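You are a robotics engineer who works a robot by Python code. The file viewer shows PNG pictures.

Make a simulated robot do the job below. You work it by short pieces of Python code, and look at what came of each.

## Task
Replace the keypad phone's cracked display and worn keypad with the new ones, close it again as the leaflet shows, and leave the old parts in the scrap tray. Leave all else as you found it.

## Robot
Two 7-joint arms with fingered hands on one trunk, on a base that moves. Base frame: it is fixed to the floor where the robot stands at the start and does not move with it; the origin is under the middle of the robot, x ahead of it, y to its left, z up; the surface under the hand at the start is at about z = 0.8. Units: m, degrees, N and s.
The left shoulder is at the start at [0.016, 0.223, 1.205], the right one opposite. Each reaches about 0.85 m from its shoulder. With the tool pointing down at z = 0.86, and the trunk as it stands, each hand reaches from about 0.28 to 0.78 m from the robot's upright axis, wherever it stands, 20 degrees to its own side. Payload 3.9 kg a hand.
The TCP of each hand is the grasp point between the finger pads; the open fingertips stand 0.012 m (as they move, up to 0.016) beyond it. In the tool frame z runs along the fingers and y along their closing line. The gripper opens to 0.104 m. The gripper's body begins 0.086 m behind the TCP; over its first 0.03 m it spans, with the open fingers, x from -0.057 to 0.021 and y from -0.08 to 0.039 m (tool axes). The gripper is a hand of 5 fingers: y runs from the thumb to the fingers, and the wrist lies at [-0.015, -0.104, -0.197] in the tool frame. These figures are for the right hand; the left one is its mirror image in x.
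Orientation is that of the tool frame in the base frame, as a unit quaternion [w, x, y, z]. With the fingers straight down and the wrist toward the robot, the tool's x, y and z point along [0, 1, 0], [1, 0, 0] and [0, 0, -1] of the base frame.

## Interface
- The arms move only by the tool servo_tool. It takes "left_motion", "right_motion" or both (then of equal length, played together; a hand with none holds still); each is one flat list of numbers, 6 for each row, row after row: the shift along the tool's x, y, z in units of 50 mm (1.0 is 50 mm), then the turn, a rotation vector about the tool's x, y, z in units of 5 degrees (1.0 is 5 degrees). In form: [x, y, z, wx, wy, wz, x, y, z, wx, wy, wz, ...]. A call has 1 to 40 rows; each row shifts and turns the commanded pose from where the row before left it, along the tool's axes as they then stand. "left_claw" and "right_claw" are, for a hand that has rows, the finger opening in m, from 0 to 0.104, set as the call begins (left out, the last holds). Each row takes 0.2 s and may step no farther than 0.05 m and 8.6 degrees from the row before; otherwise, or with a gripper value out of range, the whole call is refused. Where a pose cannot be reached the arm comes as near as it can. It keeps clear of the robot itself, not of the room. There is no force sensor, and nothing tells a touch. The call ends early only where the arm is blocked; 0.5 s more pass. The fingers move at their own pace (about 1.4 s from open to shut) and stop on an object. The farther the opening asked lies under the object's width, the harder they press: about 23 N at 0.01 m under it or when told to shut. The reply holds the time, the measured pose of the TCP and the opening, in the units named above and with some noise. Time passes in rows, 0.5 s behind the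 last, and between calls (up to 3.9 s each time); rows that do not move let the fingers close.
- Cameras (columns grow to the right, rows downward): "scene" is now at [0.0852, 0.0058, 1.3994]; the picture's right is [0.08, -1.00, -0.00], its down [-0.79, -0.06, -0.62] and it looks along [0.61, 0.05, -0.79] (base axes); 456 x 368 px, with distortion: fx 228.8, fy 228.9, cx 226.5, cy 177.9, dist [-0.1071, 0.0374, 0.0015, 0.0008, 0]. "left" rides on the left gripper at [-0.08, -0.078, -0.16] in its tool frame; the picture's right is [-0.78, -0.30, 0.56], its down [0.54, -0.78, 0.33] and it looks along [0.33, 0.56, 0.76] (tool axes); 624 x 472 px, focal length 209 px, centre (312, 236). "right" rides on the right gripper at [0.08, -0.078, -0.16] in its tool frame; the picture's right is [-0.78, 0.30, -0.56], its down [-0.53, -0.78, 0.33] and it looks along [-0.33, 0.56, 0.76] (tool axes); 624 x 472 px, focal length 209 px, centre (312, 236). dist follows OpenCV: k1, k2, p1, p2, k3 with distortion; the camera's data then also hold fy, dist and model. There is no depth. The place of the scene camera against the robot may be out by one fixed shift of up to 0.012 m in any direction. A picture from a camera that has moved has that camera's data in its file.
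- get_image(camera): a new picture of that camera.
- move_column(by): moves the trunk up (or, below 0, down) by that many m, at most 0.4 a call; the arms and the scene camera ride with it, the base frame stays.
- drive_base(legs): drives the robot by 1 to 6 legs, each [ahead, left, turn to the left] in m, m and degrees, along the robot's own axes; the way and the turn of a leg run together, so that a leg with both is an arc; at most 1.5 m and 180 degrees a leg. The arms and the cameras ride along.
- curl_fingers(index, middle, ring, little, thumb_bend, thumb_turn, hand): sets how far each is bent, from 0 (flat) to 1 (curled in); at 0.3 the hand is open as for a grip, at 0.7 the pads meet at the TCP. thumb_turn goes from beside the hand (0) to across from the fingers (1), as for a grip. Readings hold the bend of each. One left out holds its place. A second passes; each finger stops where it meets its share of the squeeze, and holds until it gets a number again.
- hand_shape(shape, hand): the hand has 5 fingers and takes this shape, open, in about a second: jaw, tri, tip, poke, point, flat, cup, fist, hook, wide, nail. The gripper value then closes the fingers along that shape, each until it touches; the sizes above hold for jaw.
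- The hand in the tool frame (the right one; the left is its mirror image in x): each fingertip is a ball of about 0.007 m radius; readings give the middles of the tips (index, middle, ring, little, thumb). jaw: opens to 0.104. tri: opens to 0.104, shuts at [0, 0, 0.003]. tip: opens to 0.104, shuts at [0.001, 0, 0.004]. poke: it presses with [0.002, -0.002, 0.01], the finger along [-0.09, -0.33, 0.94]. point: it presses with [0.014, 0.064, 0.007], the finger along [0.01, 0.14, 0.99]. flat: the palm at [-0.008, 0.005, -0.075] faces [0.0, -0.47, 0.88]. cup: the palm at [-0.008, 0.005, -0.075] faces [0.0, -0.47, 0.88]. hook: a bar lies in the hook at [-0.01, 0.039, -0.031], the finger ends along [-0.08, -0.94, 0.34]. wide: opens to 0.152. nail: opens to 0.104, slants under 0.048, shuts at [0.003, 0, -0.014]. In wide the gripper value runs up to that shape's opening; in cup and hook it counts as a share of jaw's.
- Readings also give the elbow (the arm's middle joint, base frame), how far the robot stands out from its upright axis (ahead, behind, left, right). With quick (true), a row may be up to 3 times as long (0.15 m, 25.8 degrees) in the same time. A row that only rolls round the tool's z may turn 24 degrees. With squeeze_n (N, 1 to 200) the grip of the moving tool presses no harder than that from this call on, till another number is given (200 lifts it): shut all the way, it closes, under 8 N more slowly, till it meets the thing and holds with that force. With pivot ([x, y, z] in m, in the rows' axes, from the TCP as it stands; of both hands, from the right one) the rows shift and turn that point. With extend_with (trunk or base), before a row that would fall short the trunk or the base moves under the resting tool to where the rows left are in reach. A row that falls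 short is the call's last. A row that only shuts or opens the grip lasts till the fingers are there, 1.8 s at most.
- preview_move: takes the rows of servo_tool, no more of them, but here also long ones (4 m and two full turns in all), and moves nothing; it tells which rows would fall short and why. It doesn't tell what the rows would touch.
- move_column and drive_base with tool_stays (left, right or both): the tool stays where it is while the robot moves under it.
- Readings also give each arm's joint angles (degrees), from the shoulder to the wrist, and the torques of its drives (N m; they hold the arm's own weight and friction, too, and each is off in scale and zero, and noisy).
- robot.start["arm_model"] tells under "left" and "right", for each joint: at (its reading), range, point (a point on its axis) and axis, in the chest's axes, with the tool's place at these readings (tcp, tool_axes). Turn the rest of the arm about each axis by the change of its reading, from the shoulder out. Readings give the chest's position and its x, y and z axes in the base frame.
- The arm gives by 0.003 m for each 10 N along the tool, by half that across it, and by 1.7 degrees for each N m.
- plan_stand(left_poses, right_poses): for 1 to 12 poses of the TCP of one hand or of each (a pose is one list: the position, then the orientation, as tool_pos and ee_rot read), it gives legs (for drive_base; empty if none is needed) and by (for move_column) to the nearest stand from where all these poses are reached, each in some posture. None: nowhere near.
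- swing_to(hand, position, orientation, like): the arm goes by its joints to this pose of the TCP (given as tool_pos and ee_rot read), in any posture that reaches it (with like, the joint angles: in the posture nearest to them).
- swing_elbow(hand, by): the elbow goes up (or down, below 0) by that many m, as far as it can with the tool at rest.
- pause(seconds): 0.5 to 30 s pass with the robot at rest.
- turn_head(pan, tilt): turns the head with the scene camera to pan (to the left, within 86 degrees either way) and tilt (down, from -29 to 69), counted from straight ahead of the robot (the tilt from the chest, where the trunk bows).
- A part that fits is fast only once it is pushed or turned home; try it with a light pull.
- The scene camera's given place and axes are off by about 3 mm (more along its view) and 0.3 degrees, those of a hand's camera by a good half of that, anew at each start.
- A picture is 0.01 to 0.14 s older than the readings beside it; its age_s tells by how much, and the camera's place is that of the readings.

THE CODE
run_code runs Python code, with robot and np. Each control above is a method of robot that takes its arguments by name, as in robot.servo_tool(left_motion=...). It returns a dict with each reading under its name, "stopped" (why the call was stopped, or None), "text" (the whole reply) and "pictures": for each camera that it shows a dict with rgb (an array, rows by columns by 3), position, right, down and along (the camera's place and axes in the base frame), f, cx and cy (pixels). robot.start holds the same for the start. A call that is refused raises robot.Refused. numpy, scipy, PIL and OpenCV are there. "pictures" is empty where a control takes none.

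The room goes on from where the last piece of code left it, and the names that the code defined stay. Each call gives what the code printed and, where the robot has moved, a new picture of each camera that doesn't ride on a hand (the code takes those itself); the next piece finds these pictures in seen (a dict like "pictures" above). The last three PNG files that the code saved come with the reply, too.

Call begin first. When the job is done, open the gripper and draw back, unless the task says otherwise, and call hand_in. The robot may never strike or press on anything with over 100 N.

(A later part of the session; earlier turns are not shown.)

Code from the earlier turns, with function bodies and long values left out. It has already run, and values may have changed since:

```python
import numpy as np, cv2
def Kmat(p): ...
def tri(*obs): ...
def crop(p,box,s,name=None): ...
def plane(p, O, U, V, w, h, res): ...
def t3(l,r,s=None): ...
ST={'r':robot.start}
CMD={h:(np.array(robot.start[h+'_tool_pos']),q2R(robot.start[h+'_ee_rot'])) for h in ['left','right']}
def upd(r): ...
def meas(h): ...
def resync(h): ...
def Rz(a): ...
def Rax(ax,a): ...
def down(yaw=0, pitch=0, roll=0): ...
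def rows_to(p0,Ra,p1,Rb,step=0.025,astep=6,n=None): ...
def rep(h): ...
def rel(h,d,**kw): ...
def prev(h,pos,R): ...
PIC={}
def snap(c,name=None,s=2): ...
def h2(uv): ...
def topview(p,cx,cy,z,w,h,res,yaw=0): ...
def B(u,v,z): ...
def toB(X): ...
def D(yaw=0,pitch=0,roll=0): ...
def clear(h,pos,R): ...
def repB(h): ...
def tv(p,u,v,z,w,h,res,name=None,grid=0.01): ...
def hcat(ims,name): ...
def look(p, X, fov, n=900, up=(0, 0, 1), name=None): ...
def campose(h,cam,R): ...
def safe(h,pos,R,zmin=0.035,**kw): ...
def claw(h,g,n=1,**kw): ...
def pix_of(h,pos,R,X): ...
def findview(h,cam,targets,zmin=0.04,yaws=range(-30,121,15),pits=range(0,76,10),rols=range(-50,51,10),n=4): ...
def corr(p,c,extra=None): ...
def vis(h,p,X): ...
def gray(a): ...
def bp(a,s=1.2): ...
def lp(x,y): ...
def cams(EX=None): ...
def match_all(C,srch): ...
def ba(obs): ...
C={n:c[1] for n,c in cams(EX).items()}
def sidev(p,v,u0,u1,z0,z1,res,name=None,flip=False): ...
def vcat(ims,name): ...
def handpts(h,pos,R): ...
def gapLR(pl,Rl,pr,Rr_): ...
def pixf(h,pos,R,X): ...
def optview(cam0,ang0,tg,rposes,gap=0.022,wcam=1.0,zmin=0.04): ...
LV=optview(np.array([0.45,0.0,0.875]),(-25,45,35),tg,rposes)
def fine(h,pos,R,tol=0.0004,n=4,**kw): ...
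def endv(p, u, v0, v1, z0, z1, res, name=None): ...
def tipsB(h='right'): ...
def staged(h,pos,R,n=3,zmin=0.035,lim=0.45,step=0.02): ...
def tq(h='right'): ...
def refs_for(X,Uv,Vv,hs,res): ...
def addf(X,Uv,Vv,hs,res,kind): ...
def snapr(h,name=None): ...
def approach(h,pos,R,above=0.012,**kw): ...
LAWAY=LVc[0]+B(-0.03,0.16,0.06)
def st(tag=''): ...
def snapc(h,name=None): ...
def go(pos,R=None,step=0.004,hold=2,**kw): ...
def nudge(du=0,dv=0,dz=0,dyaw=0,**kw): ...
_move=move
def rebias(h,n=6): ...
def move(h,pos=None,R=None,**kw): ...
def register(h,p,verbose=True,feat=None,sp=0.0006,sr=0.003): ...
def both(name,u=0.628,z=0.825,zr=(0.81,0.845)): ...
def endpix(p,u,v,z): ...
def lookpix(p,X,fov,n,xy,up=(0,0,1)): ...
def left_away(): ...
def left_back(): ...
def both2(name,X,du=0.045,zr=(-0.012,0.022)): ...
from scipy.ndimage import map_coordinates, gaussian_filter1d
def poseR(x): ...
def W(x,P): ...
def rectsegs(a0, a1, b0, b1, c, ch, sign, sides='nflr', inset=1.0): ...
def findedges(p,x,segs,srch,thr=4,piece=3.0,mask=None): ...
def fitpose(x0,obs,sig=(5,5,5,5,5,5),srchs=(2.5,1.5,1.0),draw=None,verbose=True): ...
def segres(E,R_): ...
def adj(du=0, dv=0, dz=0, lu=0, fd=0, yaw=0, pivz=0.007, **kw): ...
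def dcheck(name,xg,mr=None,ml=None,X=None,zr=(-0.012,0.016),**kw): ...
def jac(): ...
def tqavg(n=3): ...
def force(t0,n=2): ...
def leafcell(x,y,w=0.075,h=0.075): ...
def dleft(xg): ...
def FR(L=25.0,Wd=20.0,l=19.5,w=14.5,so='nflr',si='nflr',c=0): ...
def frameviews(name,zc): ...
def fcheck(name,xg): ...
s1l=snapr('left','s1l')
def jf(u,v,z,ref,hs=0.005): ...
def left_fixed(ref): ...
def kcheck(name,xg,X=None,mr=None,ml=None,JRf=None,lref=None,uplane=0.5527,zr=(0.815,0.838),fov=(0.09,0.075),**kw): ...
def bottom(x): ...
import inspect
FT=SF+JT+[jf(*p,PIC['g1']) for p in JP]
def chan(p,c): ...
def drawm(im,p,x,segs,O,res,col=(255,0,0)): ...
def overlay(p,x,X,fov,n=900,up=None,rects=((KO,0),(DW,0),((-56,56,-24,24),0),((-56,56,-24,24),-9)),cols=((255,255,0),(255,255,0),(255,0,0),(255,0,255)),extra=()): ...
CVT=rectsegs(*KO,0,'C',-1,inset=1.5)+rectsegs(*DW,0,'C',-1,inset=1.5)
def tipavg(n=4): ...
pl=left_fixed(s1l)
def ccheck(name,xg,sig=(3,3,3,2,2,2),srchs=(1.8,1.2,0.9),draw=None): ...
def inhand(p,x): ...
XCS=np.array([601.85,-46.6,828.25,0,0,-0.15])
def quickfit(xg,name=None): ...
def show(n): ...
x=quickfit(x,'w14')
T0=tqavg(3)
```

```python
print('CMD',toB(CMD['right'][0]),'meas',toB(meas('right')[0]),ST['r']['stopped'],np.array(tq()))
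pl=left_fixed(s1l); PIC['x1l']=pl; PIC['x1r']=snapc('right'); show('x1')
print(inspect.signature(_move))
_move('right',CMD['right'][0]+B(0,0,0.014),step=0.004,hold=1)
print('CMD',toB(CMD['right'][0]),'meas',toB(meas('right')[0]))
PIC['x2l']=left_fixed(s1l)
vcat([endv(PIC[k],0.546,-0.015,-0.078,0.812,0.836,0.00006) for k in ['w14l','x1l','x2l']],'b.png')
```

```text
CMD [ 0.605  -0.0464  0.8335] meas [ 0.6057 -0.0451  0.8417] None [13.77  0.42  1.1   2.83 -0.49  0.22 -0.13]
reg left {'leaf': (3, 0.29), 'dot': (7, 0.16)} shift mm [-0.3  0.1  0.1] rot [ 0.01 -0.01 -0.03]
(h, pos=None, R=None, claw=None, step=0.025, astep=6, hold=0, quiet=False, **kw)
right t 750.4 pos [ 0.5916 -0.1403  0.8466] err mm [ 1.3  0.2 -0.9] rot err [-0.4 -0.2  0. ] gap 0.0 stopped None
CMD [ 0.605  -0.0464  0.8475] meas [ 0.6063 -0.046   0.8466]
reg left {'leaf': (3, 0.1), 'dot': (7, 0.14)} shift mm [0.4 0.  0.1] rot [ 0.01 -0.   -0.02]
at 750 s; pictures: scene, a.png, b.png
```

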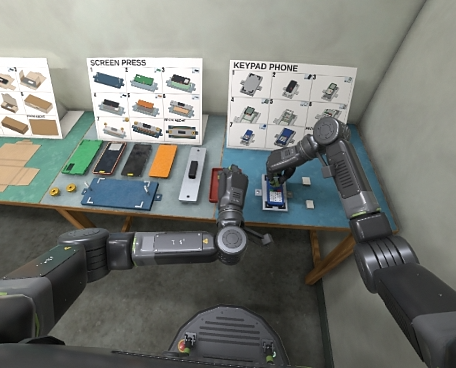

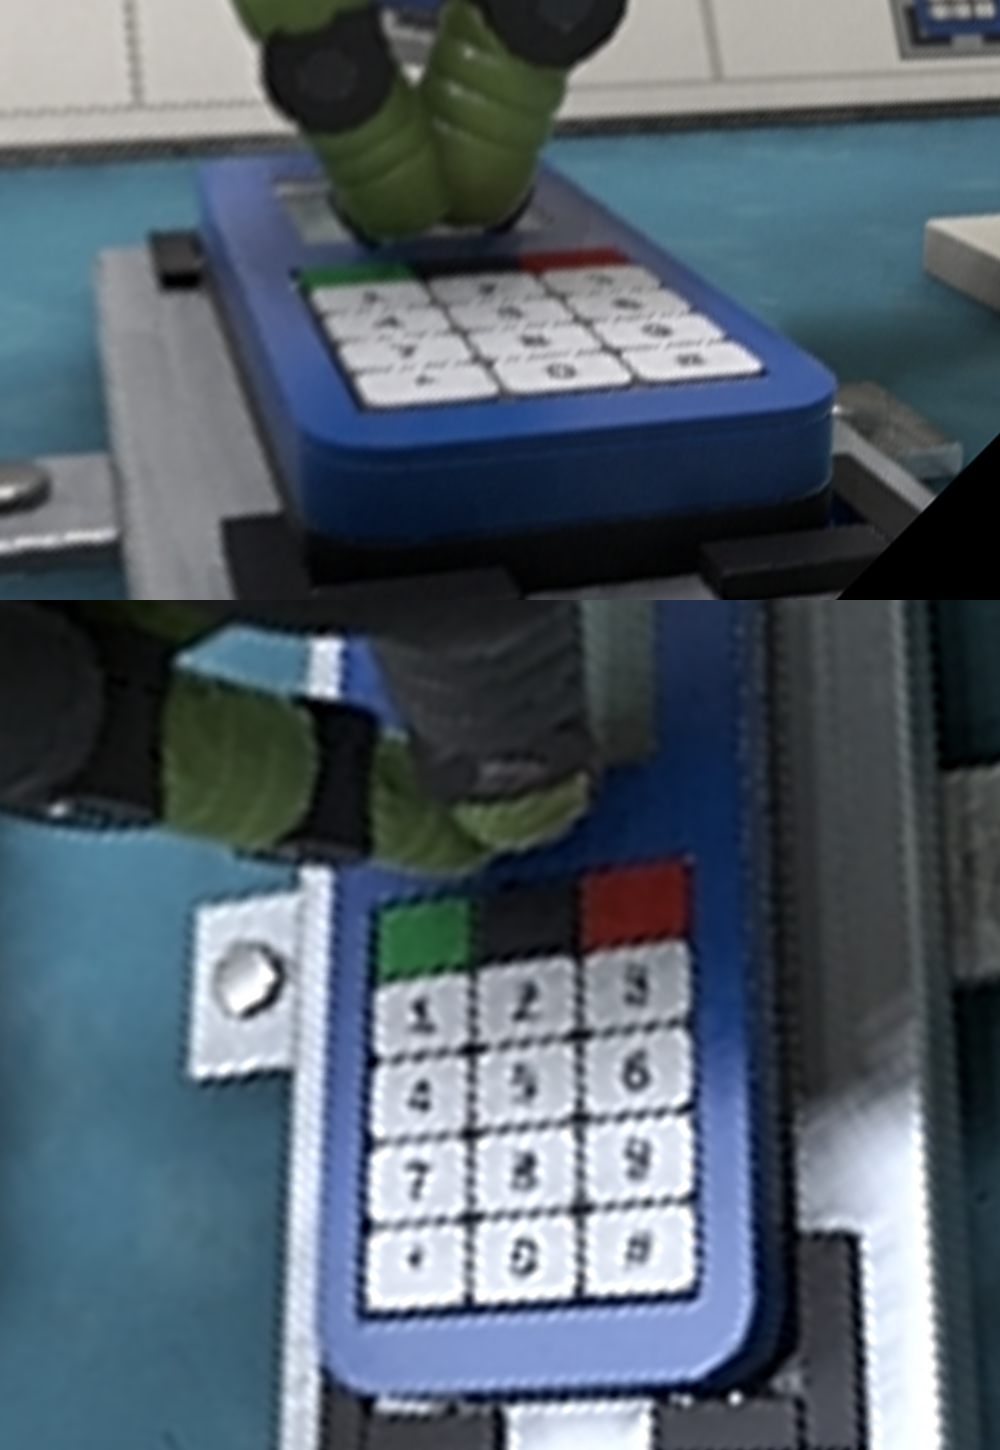

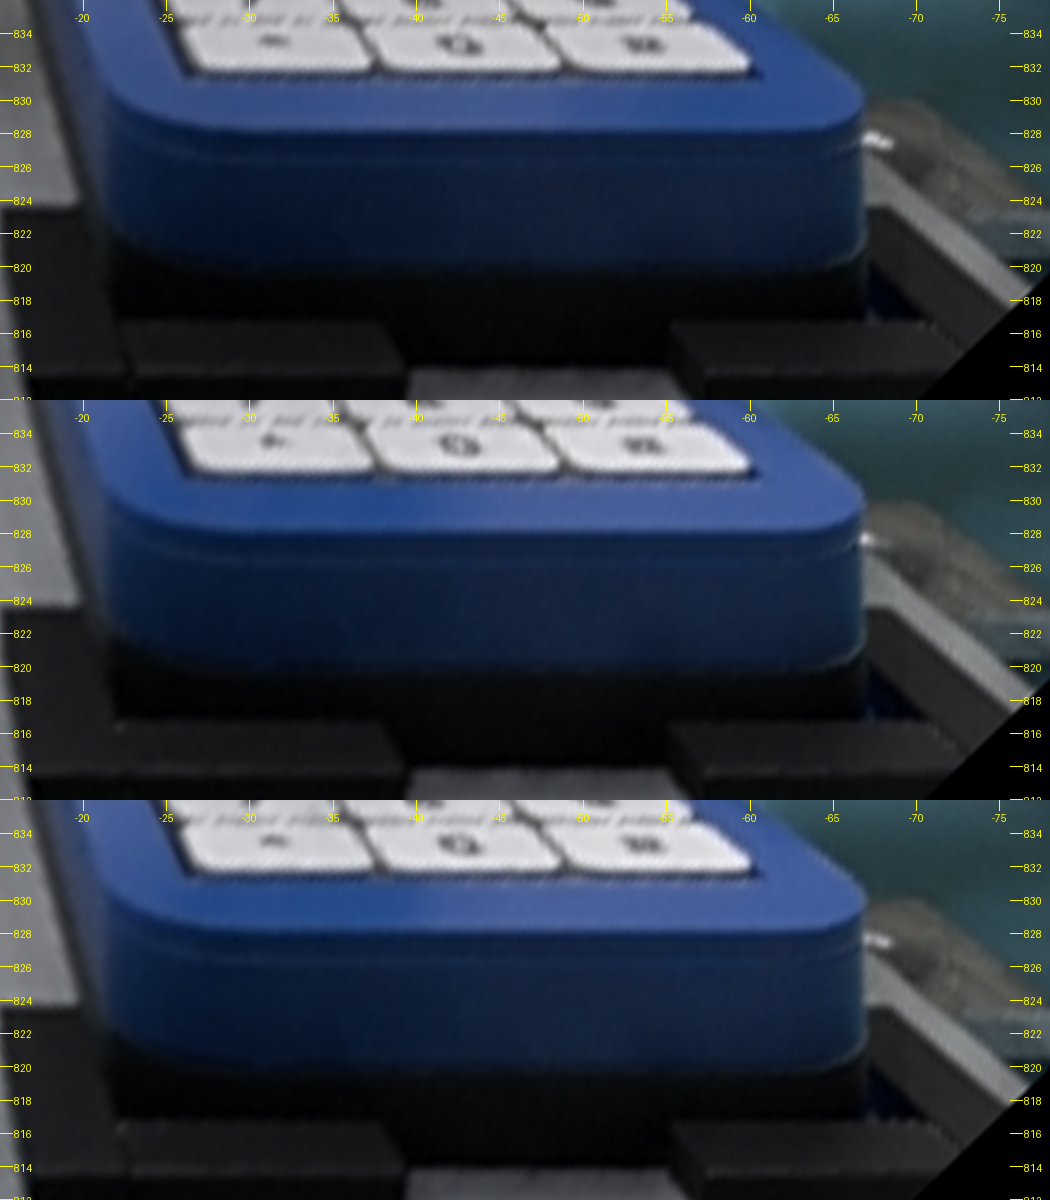

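```python
for nm,u in [('x3',0.6530),('x4',0.5492)]:
    print(prev('right',B(u,-0.0464,0.8475),D(89.8))[:60],'gapLR',gapLR(CMD['left'][0],CMD['left'][1],B(u,-0.0464,0.8475),D(89.8)))
    go(B(u,-0.0464,0.8475),step=0.012)
    go(B(u,-0.0464,0.8445)); T0=tqavg(2)
    for z in [0.840,0.8375,0.836]:
        _move('right',B(u,-0.0464,z),step=0.002,hold=1,quiet=True); f=force(T0,1) ; print(z,'F',f,np.round(toB(meas('right')[0])*1000,1))
        if f[2]>11: break
    PIC[nm+'l']=left_fixed(s1l)
    _move('right',B(u,-0.0464,0.8475),step=0.004,quiet=True)
vcat([look(PIC[k],B(0.58,-0.0466,0.829),(0.1,0.06),n=1000) for k in ['x3l','x4l']],'a.png')
```

```text
every row is in reach
right fingertips at the last pose, as  gapLR 0.054793730461180815
cmd [653.  -46.4 847.5] read-cmd [0.4 0.2 0.6] gap 0.0 tq [22.11  0.24  4.41  7.08  0.8   0.49  0.  ]
cmd [653.  -46.4 844.5] read-cmd [ 0.7  0.2 -0.2] gap 0.0 tq [22.54 -0.45  3.71  6.84  0.87  0.39  0.02]
0.84 F [ 0.  -0.2  1.4] [653.6 -44.9 841. ]
0.8375 F [-0.9 -0.5  7.8] [653.7 -44.9 840.8]
0.836 F [-1.4 -0.7 10.1] [653.7 -44.8 840.7]
reg left {'leaf': (3, 0.17), 'dot': (7, 0.08)} shift mm [ 0.1  0.1 -0. ] rot [ 0.01 -0.01 -0.02]
every row is in reach
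right fingertips at the last pose, as  gapLR 0.023259439683823883
cmd [549.2 -46.4 847.5] read-cmd [1.  0.7 0. ] gap 0.0 tq [18.1   0.59  4.68  5.86  0.92  0.43 -0.03]
cmd [549.2 -46.4 844.5] read-cmd [ 0.3 -0.4  0.8] gap 0.0 tq [17.12  0.44  4.88  6.01  0.74  0.69 -0.04]
0.84 F [0.4 0.4 1.3] [550.3 -45.6 840.5]
0.8375 F [0.8 0.6 6.6] [550.2 -45.5 840.3]
0.836 F [ 1.   0.2 10.1] [550.3 -45.4 840.3]
reg left {'leaf': (1, 0.18), 'dot': (6, 0.37)} shift mm [ 0.1  0.  -0. ] rot [-0.   -0.01 -0.02]
at 762 s; pictures: scene, a.png
```

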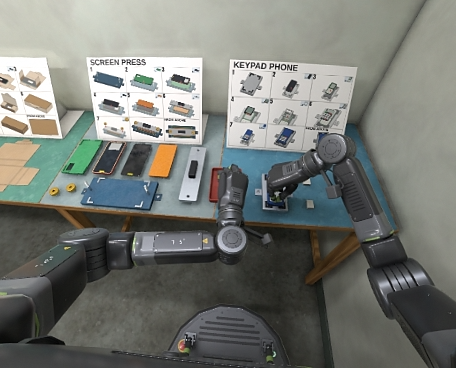

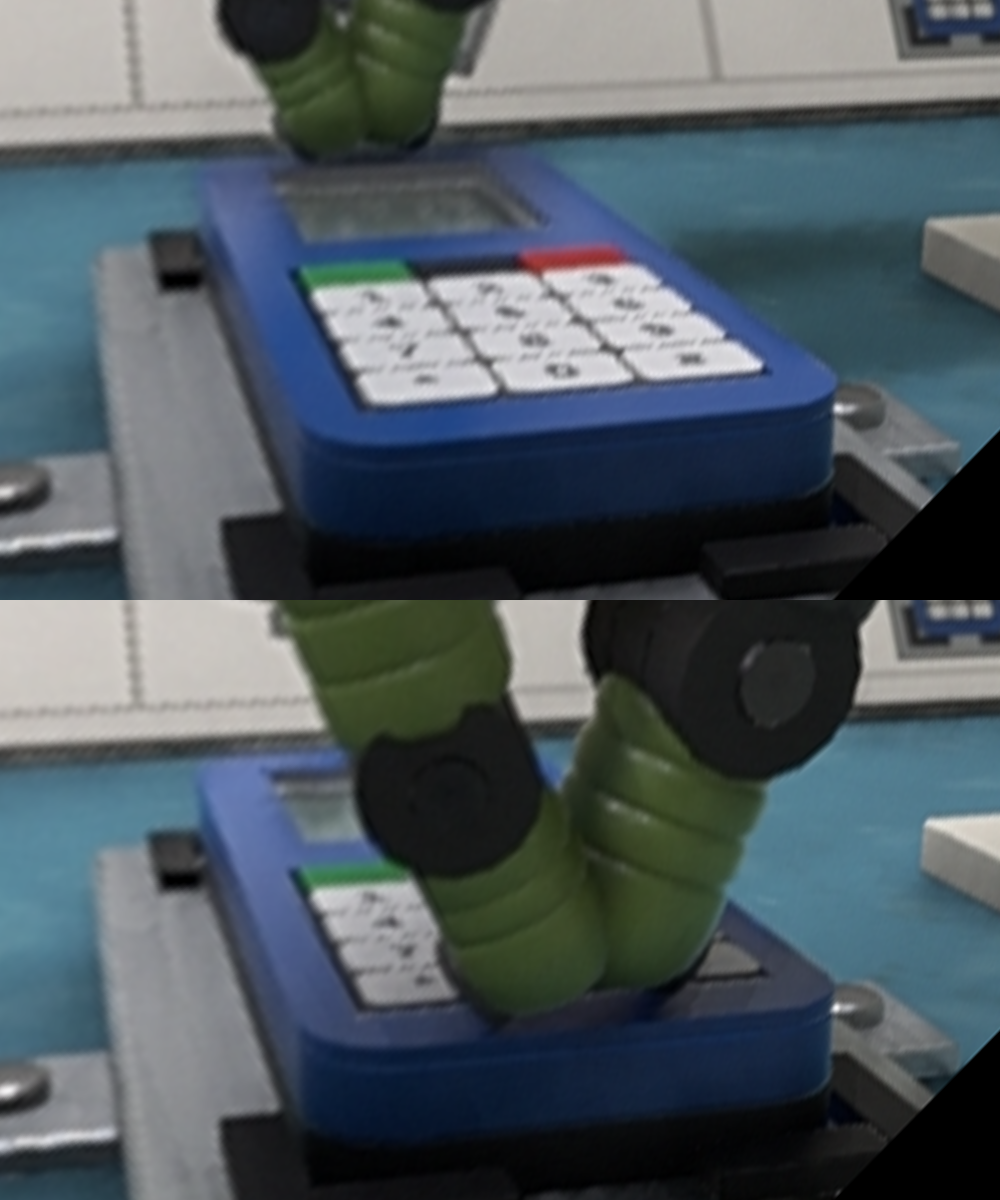

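```python
go(B(0.601,-0.0468,0.858),step=0.012)
upd(robot.hand_shape(shape='tri',hand='right')); claw('right',0.058,5)
print(ST['r']['right_finger_gap'],tipavg(2))
go(B(0.601,-0.0468,0.8275),step=0.005)
go(B(0.601,-0.0468,0.8283))
T0=tqavg(3)
claw('right',0.036,6,squeeze_n=7); print(ST['r']['right_finger_gap'],force(T0,2))
def edgez(p):
    im=np.array(plane(p,B(0.546,-0.034,0.832),B(0,-1,0),B(0,0,-1),0.024,0.016,0.00005)).astype(float)
    prof=gaussian_filter1d(im[...,2].mean(1),4); g=np.gradient(prof)
    i=np.argmin(g[20:130])+20; j=np.argmin(g[170:290])+170
    return round(832-i*0.05,2),round(832-j*0.05,2)
REFL=PIC['x2l']
def lraw():
    p=dict(REFL); p['rgb']=snap('left')['rgb']; return p
print('ref',edgez(REFL),'now',edgez(lraw()))
T1=tqavg(4)
for i in range(5):
    nudge(0,0,0.5,hold=1); f=force(T1,3); e=edgez(lraw()); print('   pull',f,e)
    if f[2]<-2.5 or e[0]>edgez(REFL)[0]+0.35: break
PIC['x5l']=lraw(); look(PIC['x5l'],B(0.58,-0.0466,0.829),(0.1,0.06),n=1000,name='a.png')
```

```text
cmd [601.  -46.8 858. ] read-cmd [0.2 0.6 1.2] gap 0.0 tq [19.97  0.6   4.6   6.61  0.71  0.64  0.02]
0.0583 [[9.5, 36.2, 4.0], [-0.4, -37.0, 2.6]]
cmd [601.  -46.8 827.5] read-cmd [ 1.4  0.7 -0.1] gap 0.0583 tq [20.38  0.74  4.77  6.74  0.88  0.42  0.03]
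cmd [601.  -46.8 828.3] read-cmd [1.2 0.5 0.1] gap 0.0583 tq [19.91  0.47  4.54  6.26  0.93  0.42 -0.02]
0.0438 [-0.2  0.5 -0.8]
ref (np.float64(828.15), np.float64(819.65)) now (np.float64(828.45), np.float64(819.95))
cmd [601.  -46.8 828.8] read-cmd [ 1.1  0.6 -0.7] gap 0.0438 tq [20.29  0.43  5.1   6.47  0.85  0.45 -0.03]
   pull [ 0.  -0.   0.2] (np.float64(828.45), np.float64(820.0))
cmd [601.  -46.8 829.3] read-cmd [ 1.4  0.7 -0.9] gap 0.0437 tq [20.74  0.48  6.02  7.34  1.16  0.7  -0.06]
   pull [-0.5 -0.3 -1.8] (np.float64(828.4), np.float64(819.95))
cmd [601.  -46.8 829.8] read-cmd [ 1.3  0.4 -1.3] gap 0.0432 tq [21.39  0.36  5.3   6.8   1.03  0.58  0.  ]
   pull [-0.3 -0.3 -1.3] (np.float64(828.5), np.float64(820.0))
cmd [601.  -46.8 830.3] read-cmd [ 1.2  0.5 -1.4] gap 0.0432 tq [22.2  -0.21  5.1   8.01  1.42  0.57  0.08]
   pull [ 0.3 -1.1 -4. ] (np.float64(828.45), np.float64(819.95))
at 779 s; pictures: scene, a.png
```

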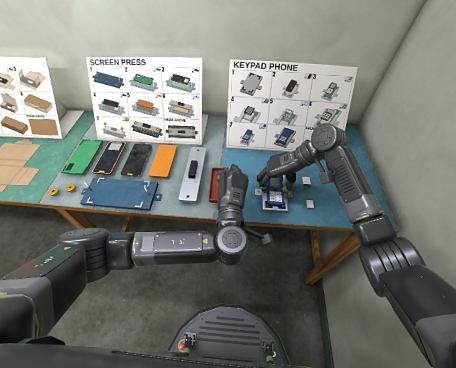

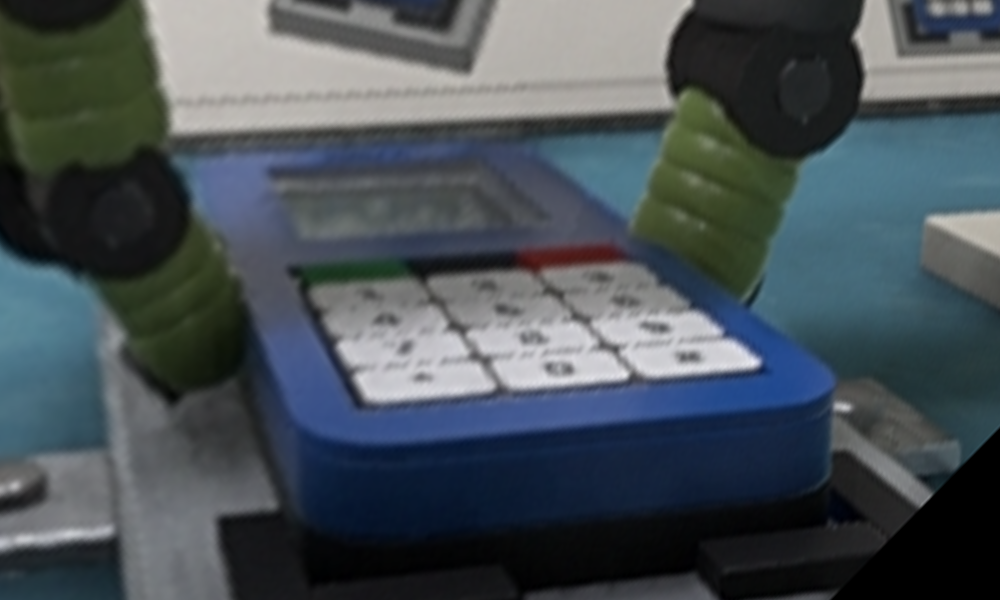

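```python
print('still pulling',force(T1,2),edgez(lraw()))
nudge(0,0,-2.6,hold=1); print(force(T1,2))
claw('right',0.06,6); print(ST['r']['right_finger_gap'])
go(B(0.601,-0.0468,0.875),step=0.008)
PIC['x6l']=left_fixed(s1l); print(edgez(PIC['x6l']),edgez(REFL))
# left hand up and away
rel('left',B(0,0,0.03),quiet=True)
safe('left',LAWAY,LV[1]); repB('left')
staged('right',B(0.68,-0.125,0.885),D(0,10),n=4)
p=register('right',snapc('right'),feat=FT); PIC['y1']=p
x,E,R_=fitpose(XCS,[(p,CVT+rectsegs(-56,56,-24,24,0,'C',1,inset=9))],sig=(5,5,0.01,0.01,0.01,5))
hcat([tv(C['b1'],0.602,-0.0466,0.8283,0.08,0.14,0.00016),tv(p,0.602,-0.0466,0.8283,0.08,0.14,0.00016)],'a.png')
crop(p,(0,0,624,472),2,'b.png')
vcat([endv(PIC[k],0.546,-0.015,-0.078,0.812,0.836,0.00006) for k in ['d0','x6l']],'c.png')
```

```text
still pulling [ 0.2 -1.2 -4.3] (np.float64(828.5), np.float64(820.05))
cmd [601.  -46.8 827.7] read-cmd [1.1 0.8 0.5] gap 0.0429 tq [20.04 -0.77  4.27  6.36  1.16  0.6   0.01]
[ 0.2 -2.3  1.7]
0.0605
cmd [601.  -46.8 875. ] read-cmd [1.3 1.4 1. ] gap 0.0605 tq [20.28  0.15  4.87  5.79  0.87  0.55 -0.06]
reg left {'leaf': (3, 0.15), 'dot': (7, 0.13)} shift mm [ 0.4 -0.1 -0.2] rot [-0.01 -0.02 -0.02]
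(np.float64(828.2), np.float64(819.7)) (np.float64(828.15), np.float64(819.65))
left t 786.8 pos [0.5924 0.1697 0.9297] err mm [-0.1 -1.1 -2. ] rot err [-0.3 -0.  -0.1] gap 0.0026 stopped None
left B [0.5586 0.2603 0.9297] elbow [0.2508 0.5284 1.0248] j [38.3, 49.7, -81.4, 125.3, -45.8, -80.5, 70.3] out [0.569, 0.356, 0.528, 0.376]
right t 792.3 pos [ 0.6541 -0.2303  0.8845] err mm [ 2.  -0.5 -0.5] rot err [ 0.1 -0.  -0.5] gap 0.0605 stopped None
right B [ 0.6821 -0.1251  0.8845] elbow [ 0.2853 -0.2221  0.9313] j [29.5, 12.7, -16.1, 95.6, 6.4, -74.2, 18.1] out [0.646, 0.356, 0.528, 0.354]
reg right {'leaf': (11, 0.21), 'dot': (10, 0.15), 'bench': (4, 0.31)} shift mm [ 1.6 -0.1 -1.9] rot [-0.25  0.27  0.43]
pose u 601.77 v -46.54 z 828.25 | left-up -0.00 far-down 0.00 yaw -0.52 sd [0.01 0.01 0.01 0.01 0.01 0.02] [(174, 0.1)]
at 792 s; pictures: scene, a.png, b.png, c.png
```

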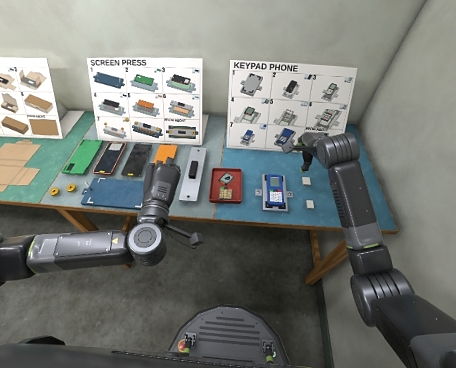

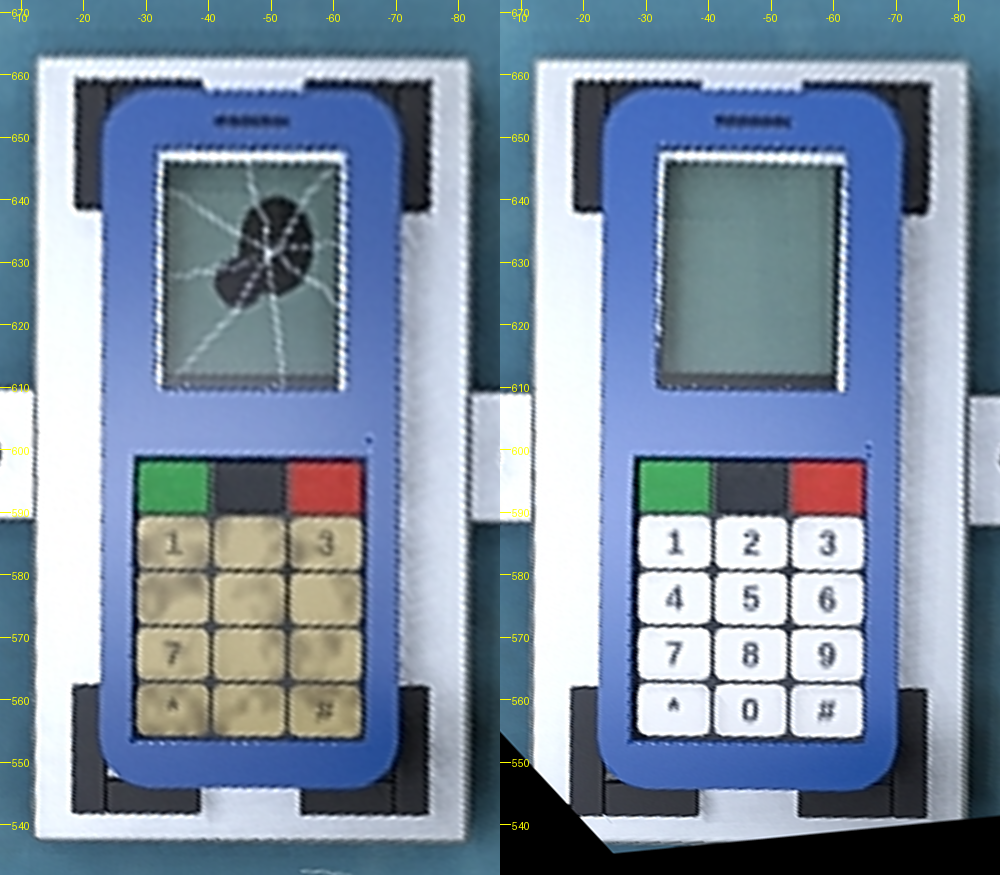

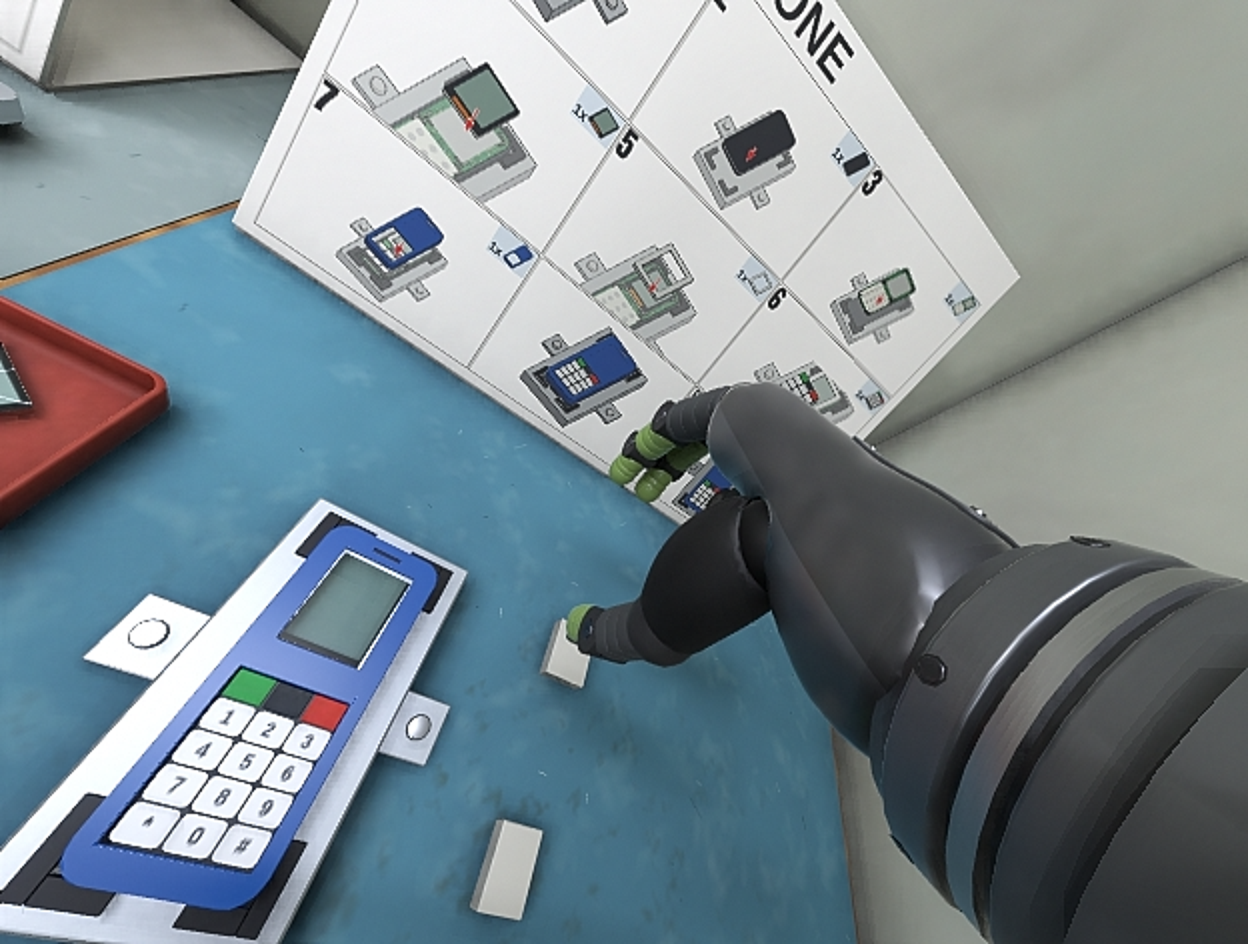

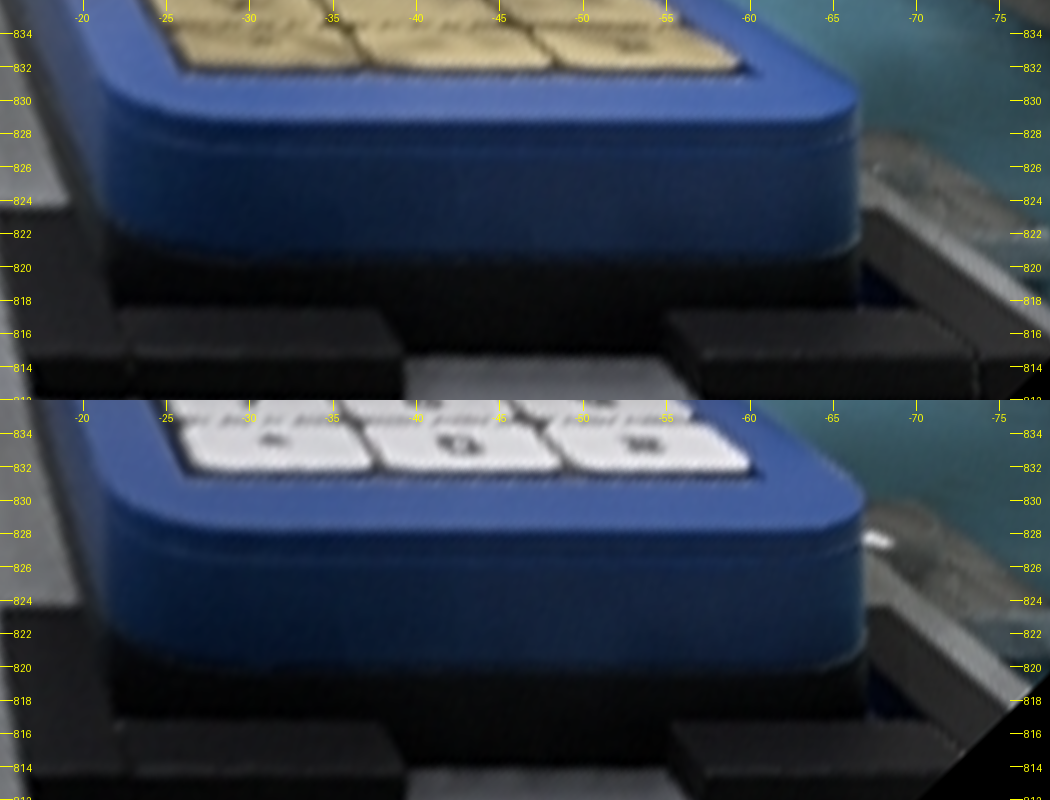

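```python
upd(robot.hand_shape(shape='jaw',hand='right')); claw('right',0.09,4,squeeze_n=200)
staged('right',B(0.60,-0.10,0.96),D(10,10),n=2)
p=snapc('right'); PIC['z1']=p
staged('right',B(0.50,-0.16,1.0),D(0,10),n=2)
upd(robot.hand_shape(shape='jaw',hand='left')); claw('left',0.09,4)
tl=CMD['left'][0]+B(-0.06,0.03,0.07); print(prev('left',tl,CMD['left'][1])[:80]); safe('left',tl,CMD['left'][1]); repB('left')
s=snap('scene','z2',s=0)
s0=robot.start['pictures']['scene']
ims=[tv(q,0.64,0.15,0.803,0.95,0.32,0.0008,grid=0.05) for q in (s0,s)]
vcat(ims,'a.png')
hcat([tv(p,0.618,0.03,0.806,0.30,0.18,0.0003)],'b.png')
crop(s,(0,0,456,368),2.5,'c.png')
```

```text
right t 796.8 pos [ 0.5769 -0.1922  0.9617] err mm [-0.1  0.4  1.7] rot err [-0.2 -0.4 -0.4] gap 0.0903 stopped None
right B [ 0.5999 -0.0996  0.9617] elbow [ 0.2711 -0.2424  0.9278] j [27.5, 15.9, -15.4, 117.9, 15.3, -91.0, 14.4] out [0.572, 0.356, 0.528, 0.372]
right t 799.9 pos [ 0.4703 -0.2337  0.9999] err mm [ 1.5  2.5 -0.1] rot err [-0.  -0.1 -0.1] gap 0.0903 stopped None
right B [ 0.5011 -0.1573  0.9999] elbow [ 0.2347 -0.2709  0.9235] j [20.5, 21.0, -6.3, 140.4, 16.1, -108.7, 21.0] out [0.482, 0.356, 0.528, 0.403]
left hand would fall short: row 3 (row 3: joint 4 at its end (1 is at the should
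left t 803.6 pos [0.54   0.2082 0.9983] err mm [ 2.1 -1.6 -3.4] rot err [-0.3 -0.  -0.1] gap 0.0868 stopped None
left B [0.5008 0.2901 0.9983] elbow [0.2227 0.565  1.0652] j [38.4, 61.0, -80.1, 143.9, -42.9, -86.0, 65.3] out [0.47, 0.356, 0.566, 0.403]
at 804 s; pictures: scene, a.png, b.png, c.png
```

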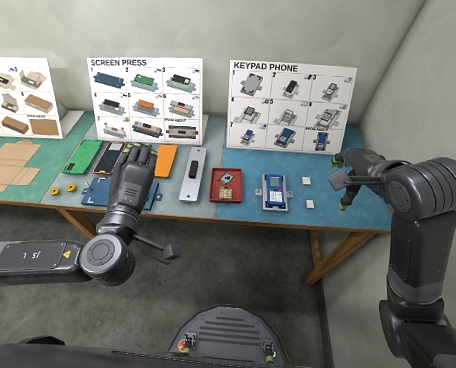

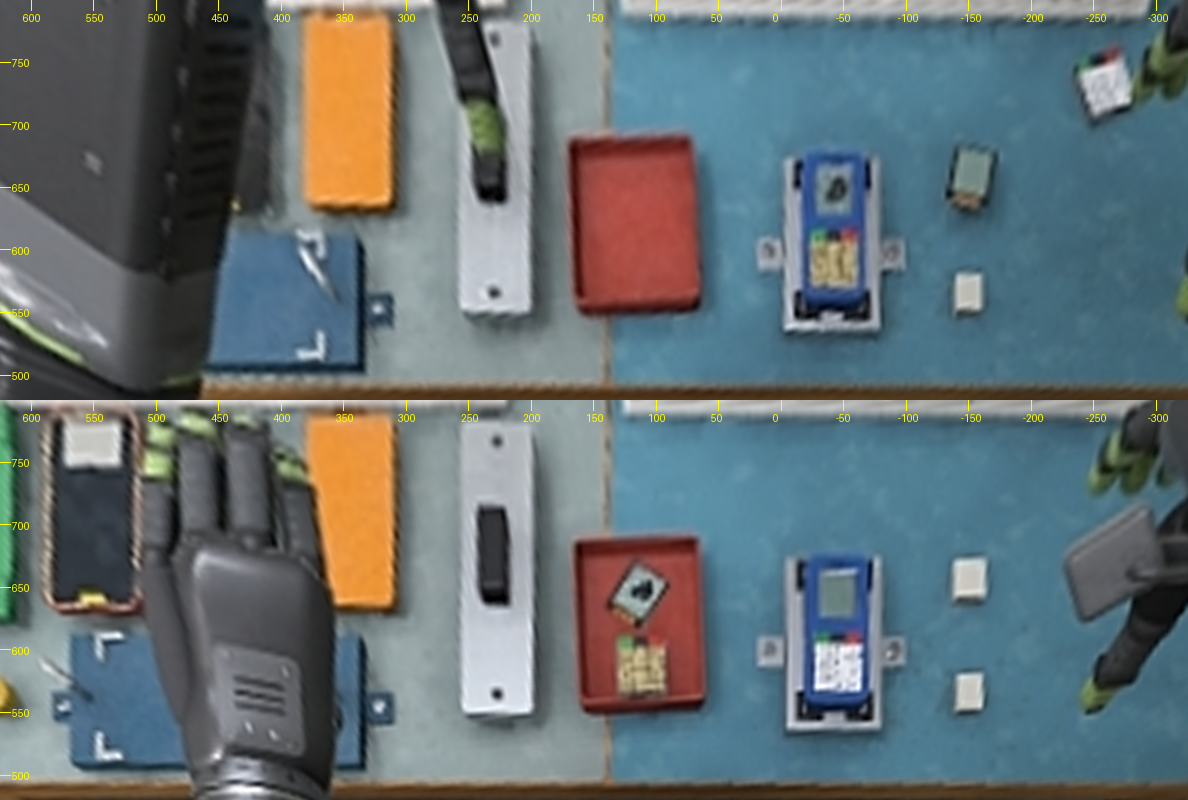

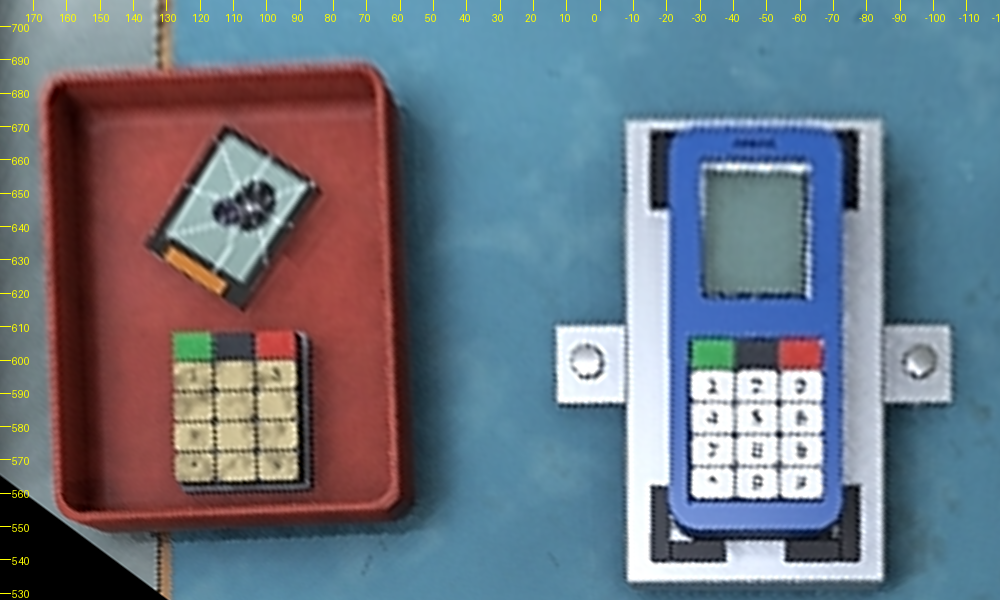

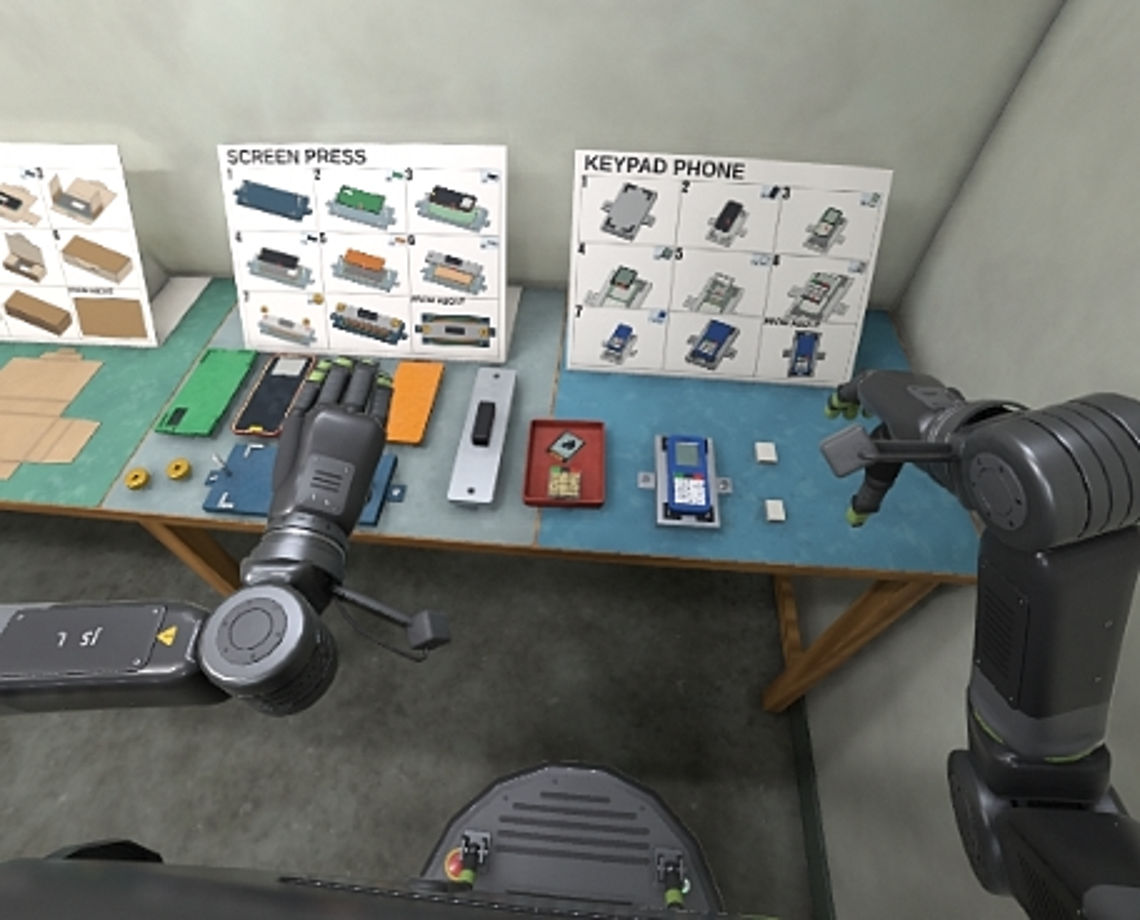

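Request:
hand_in()

```text
Handed in.
```

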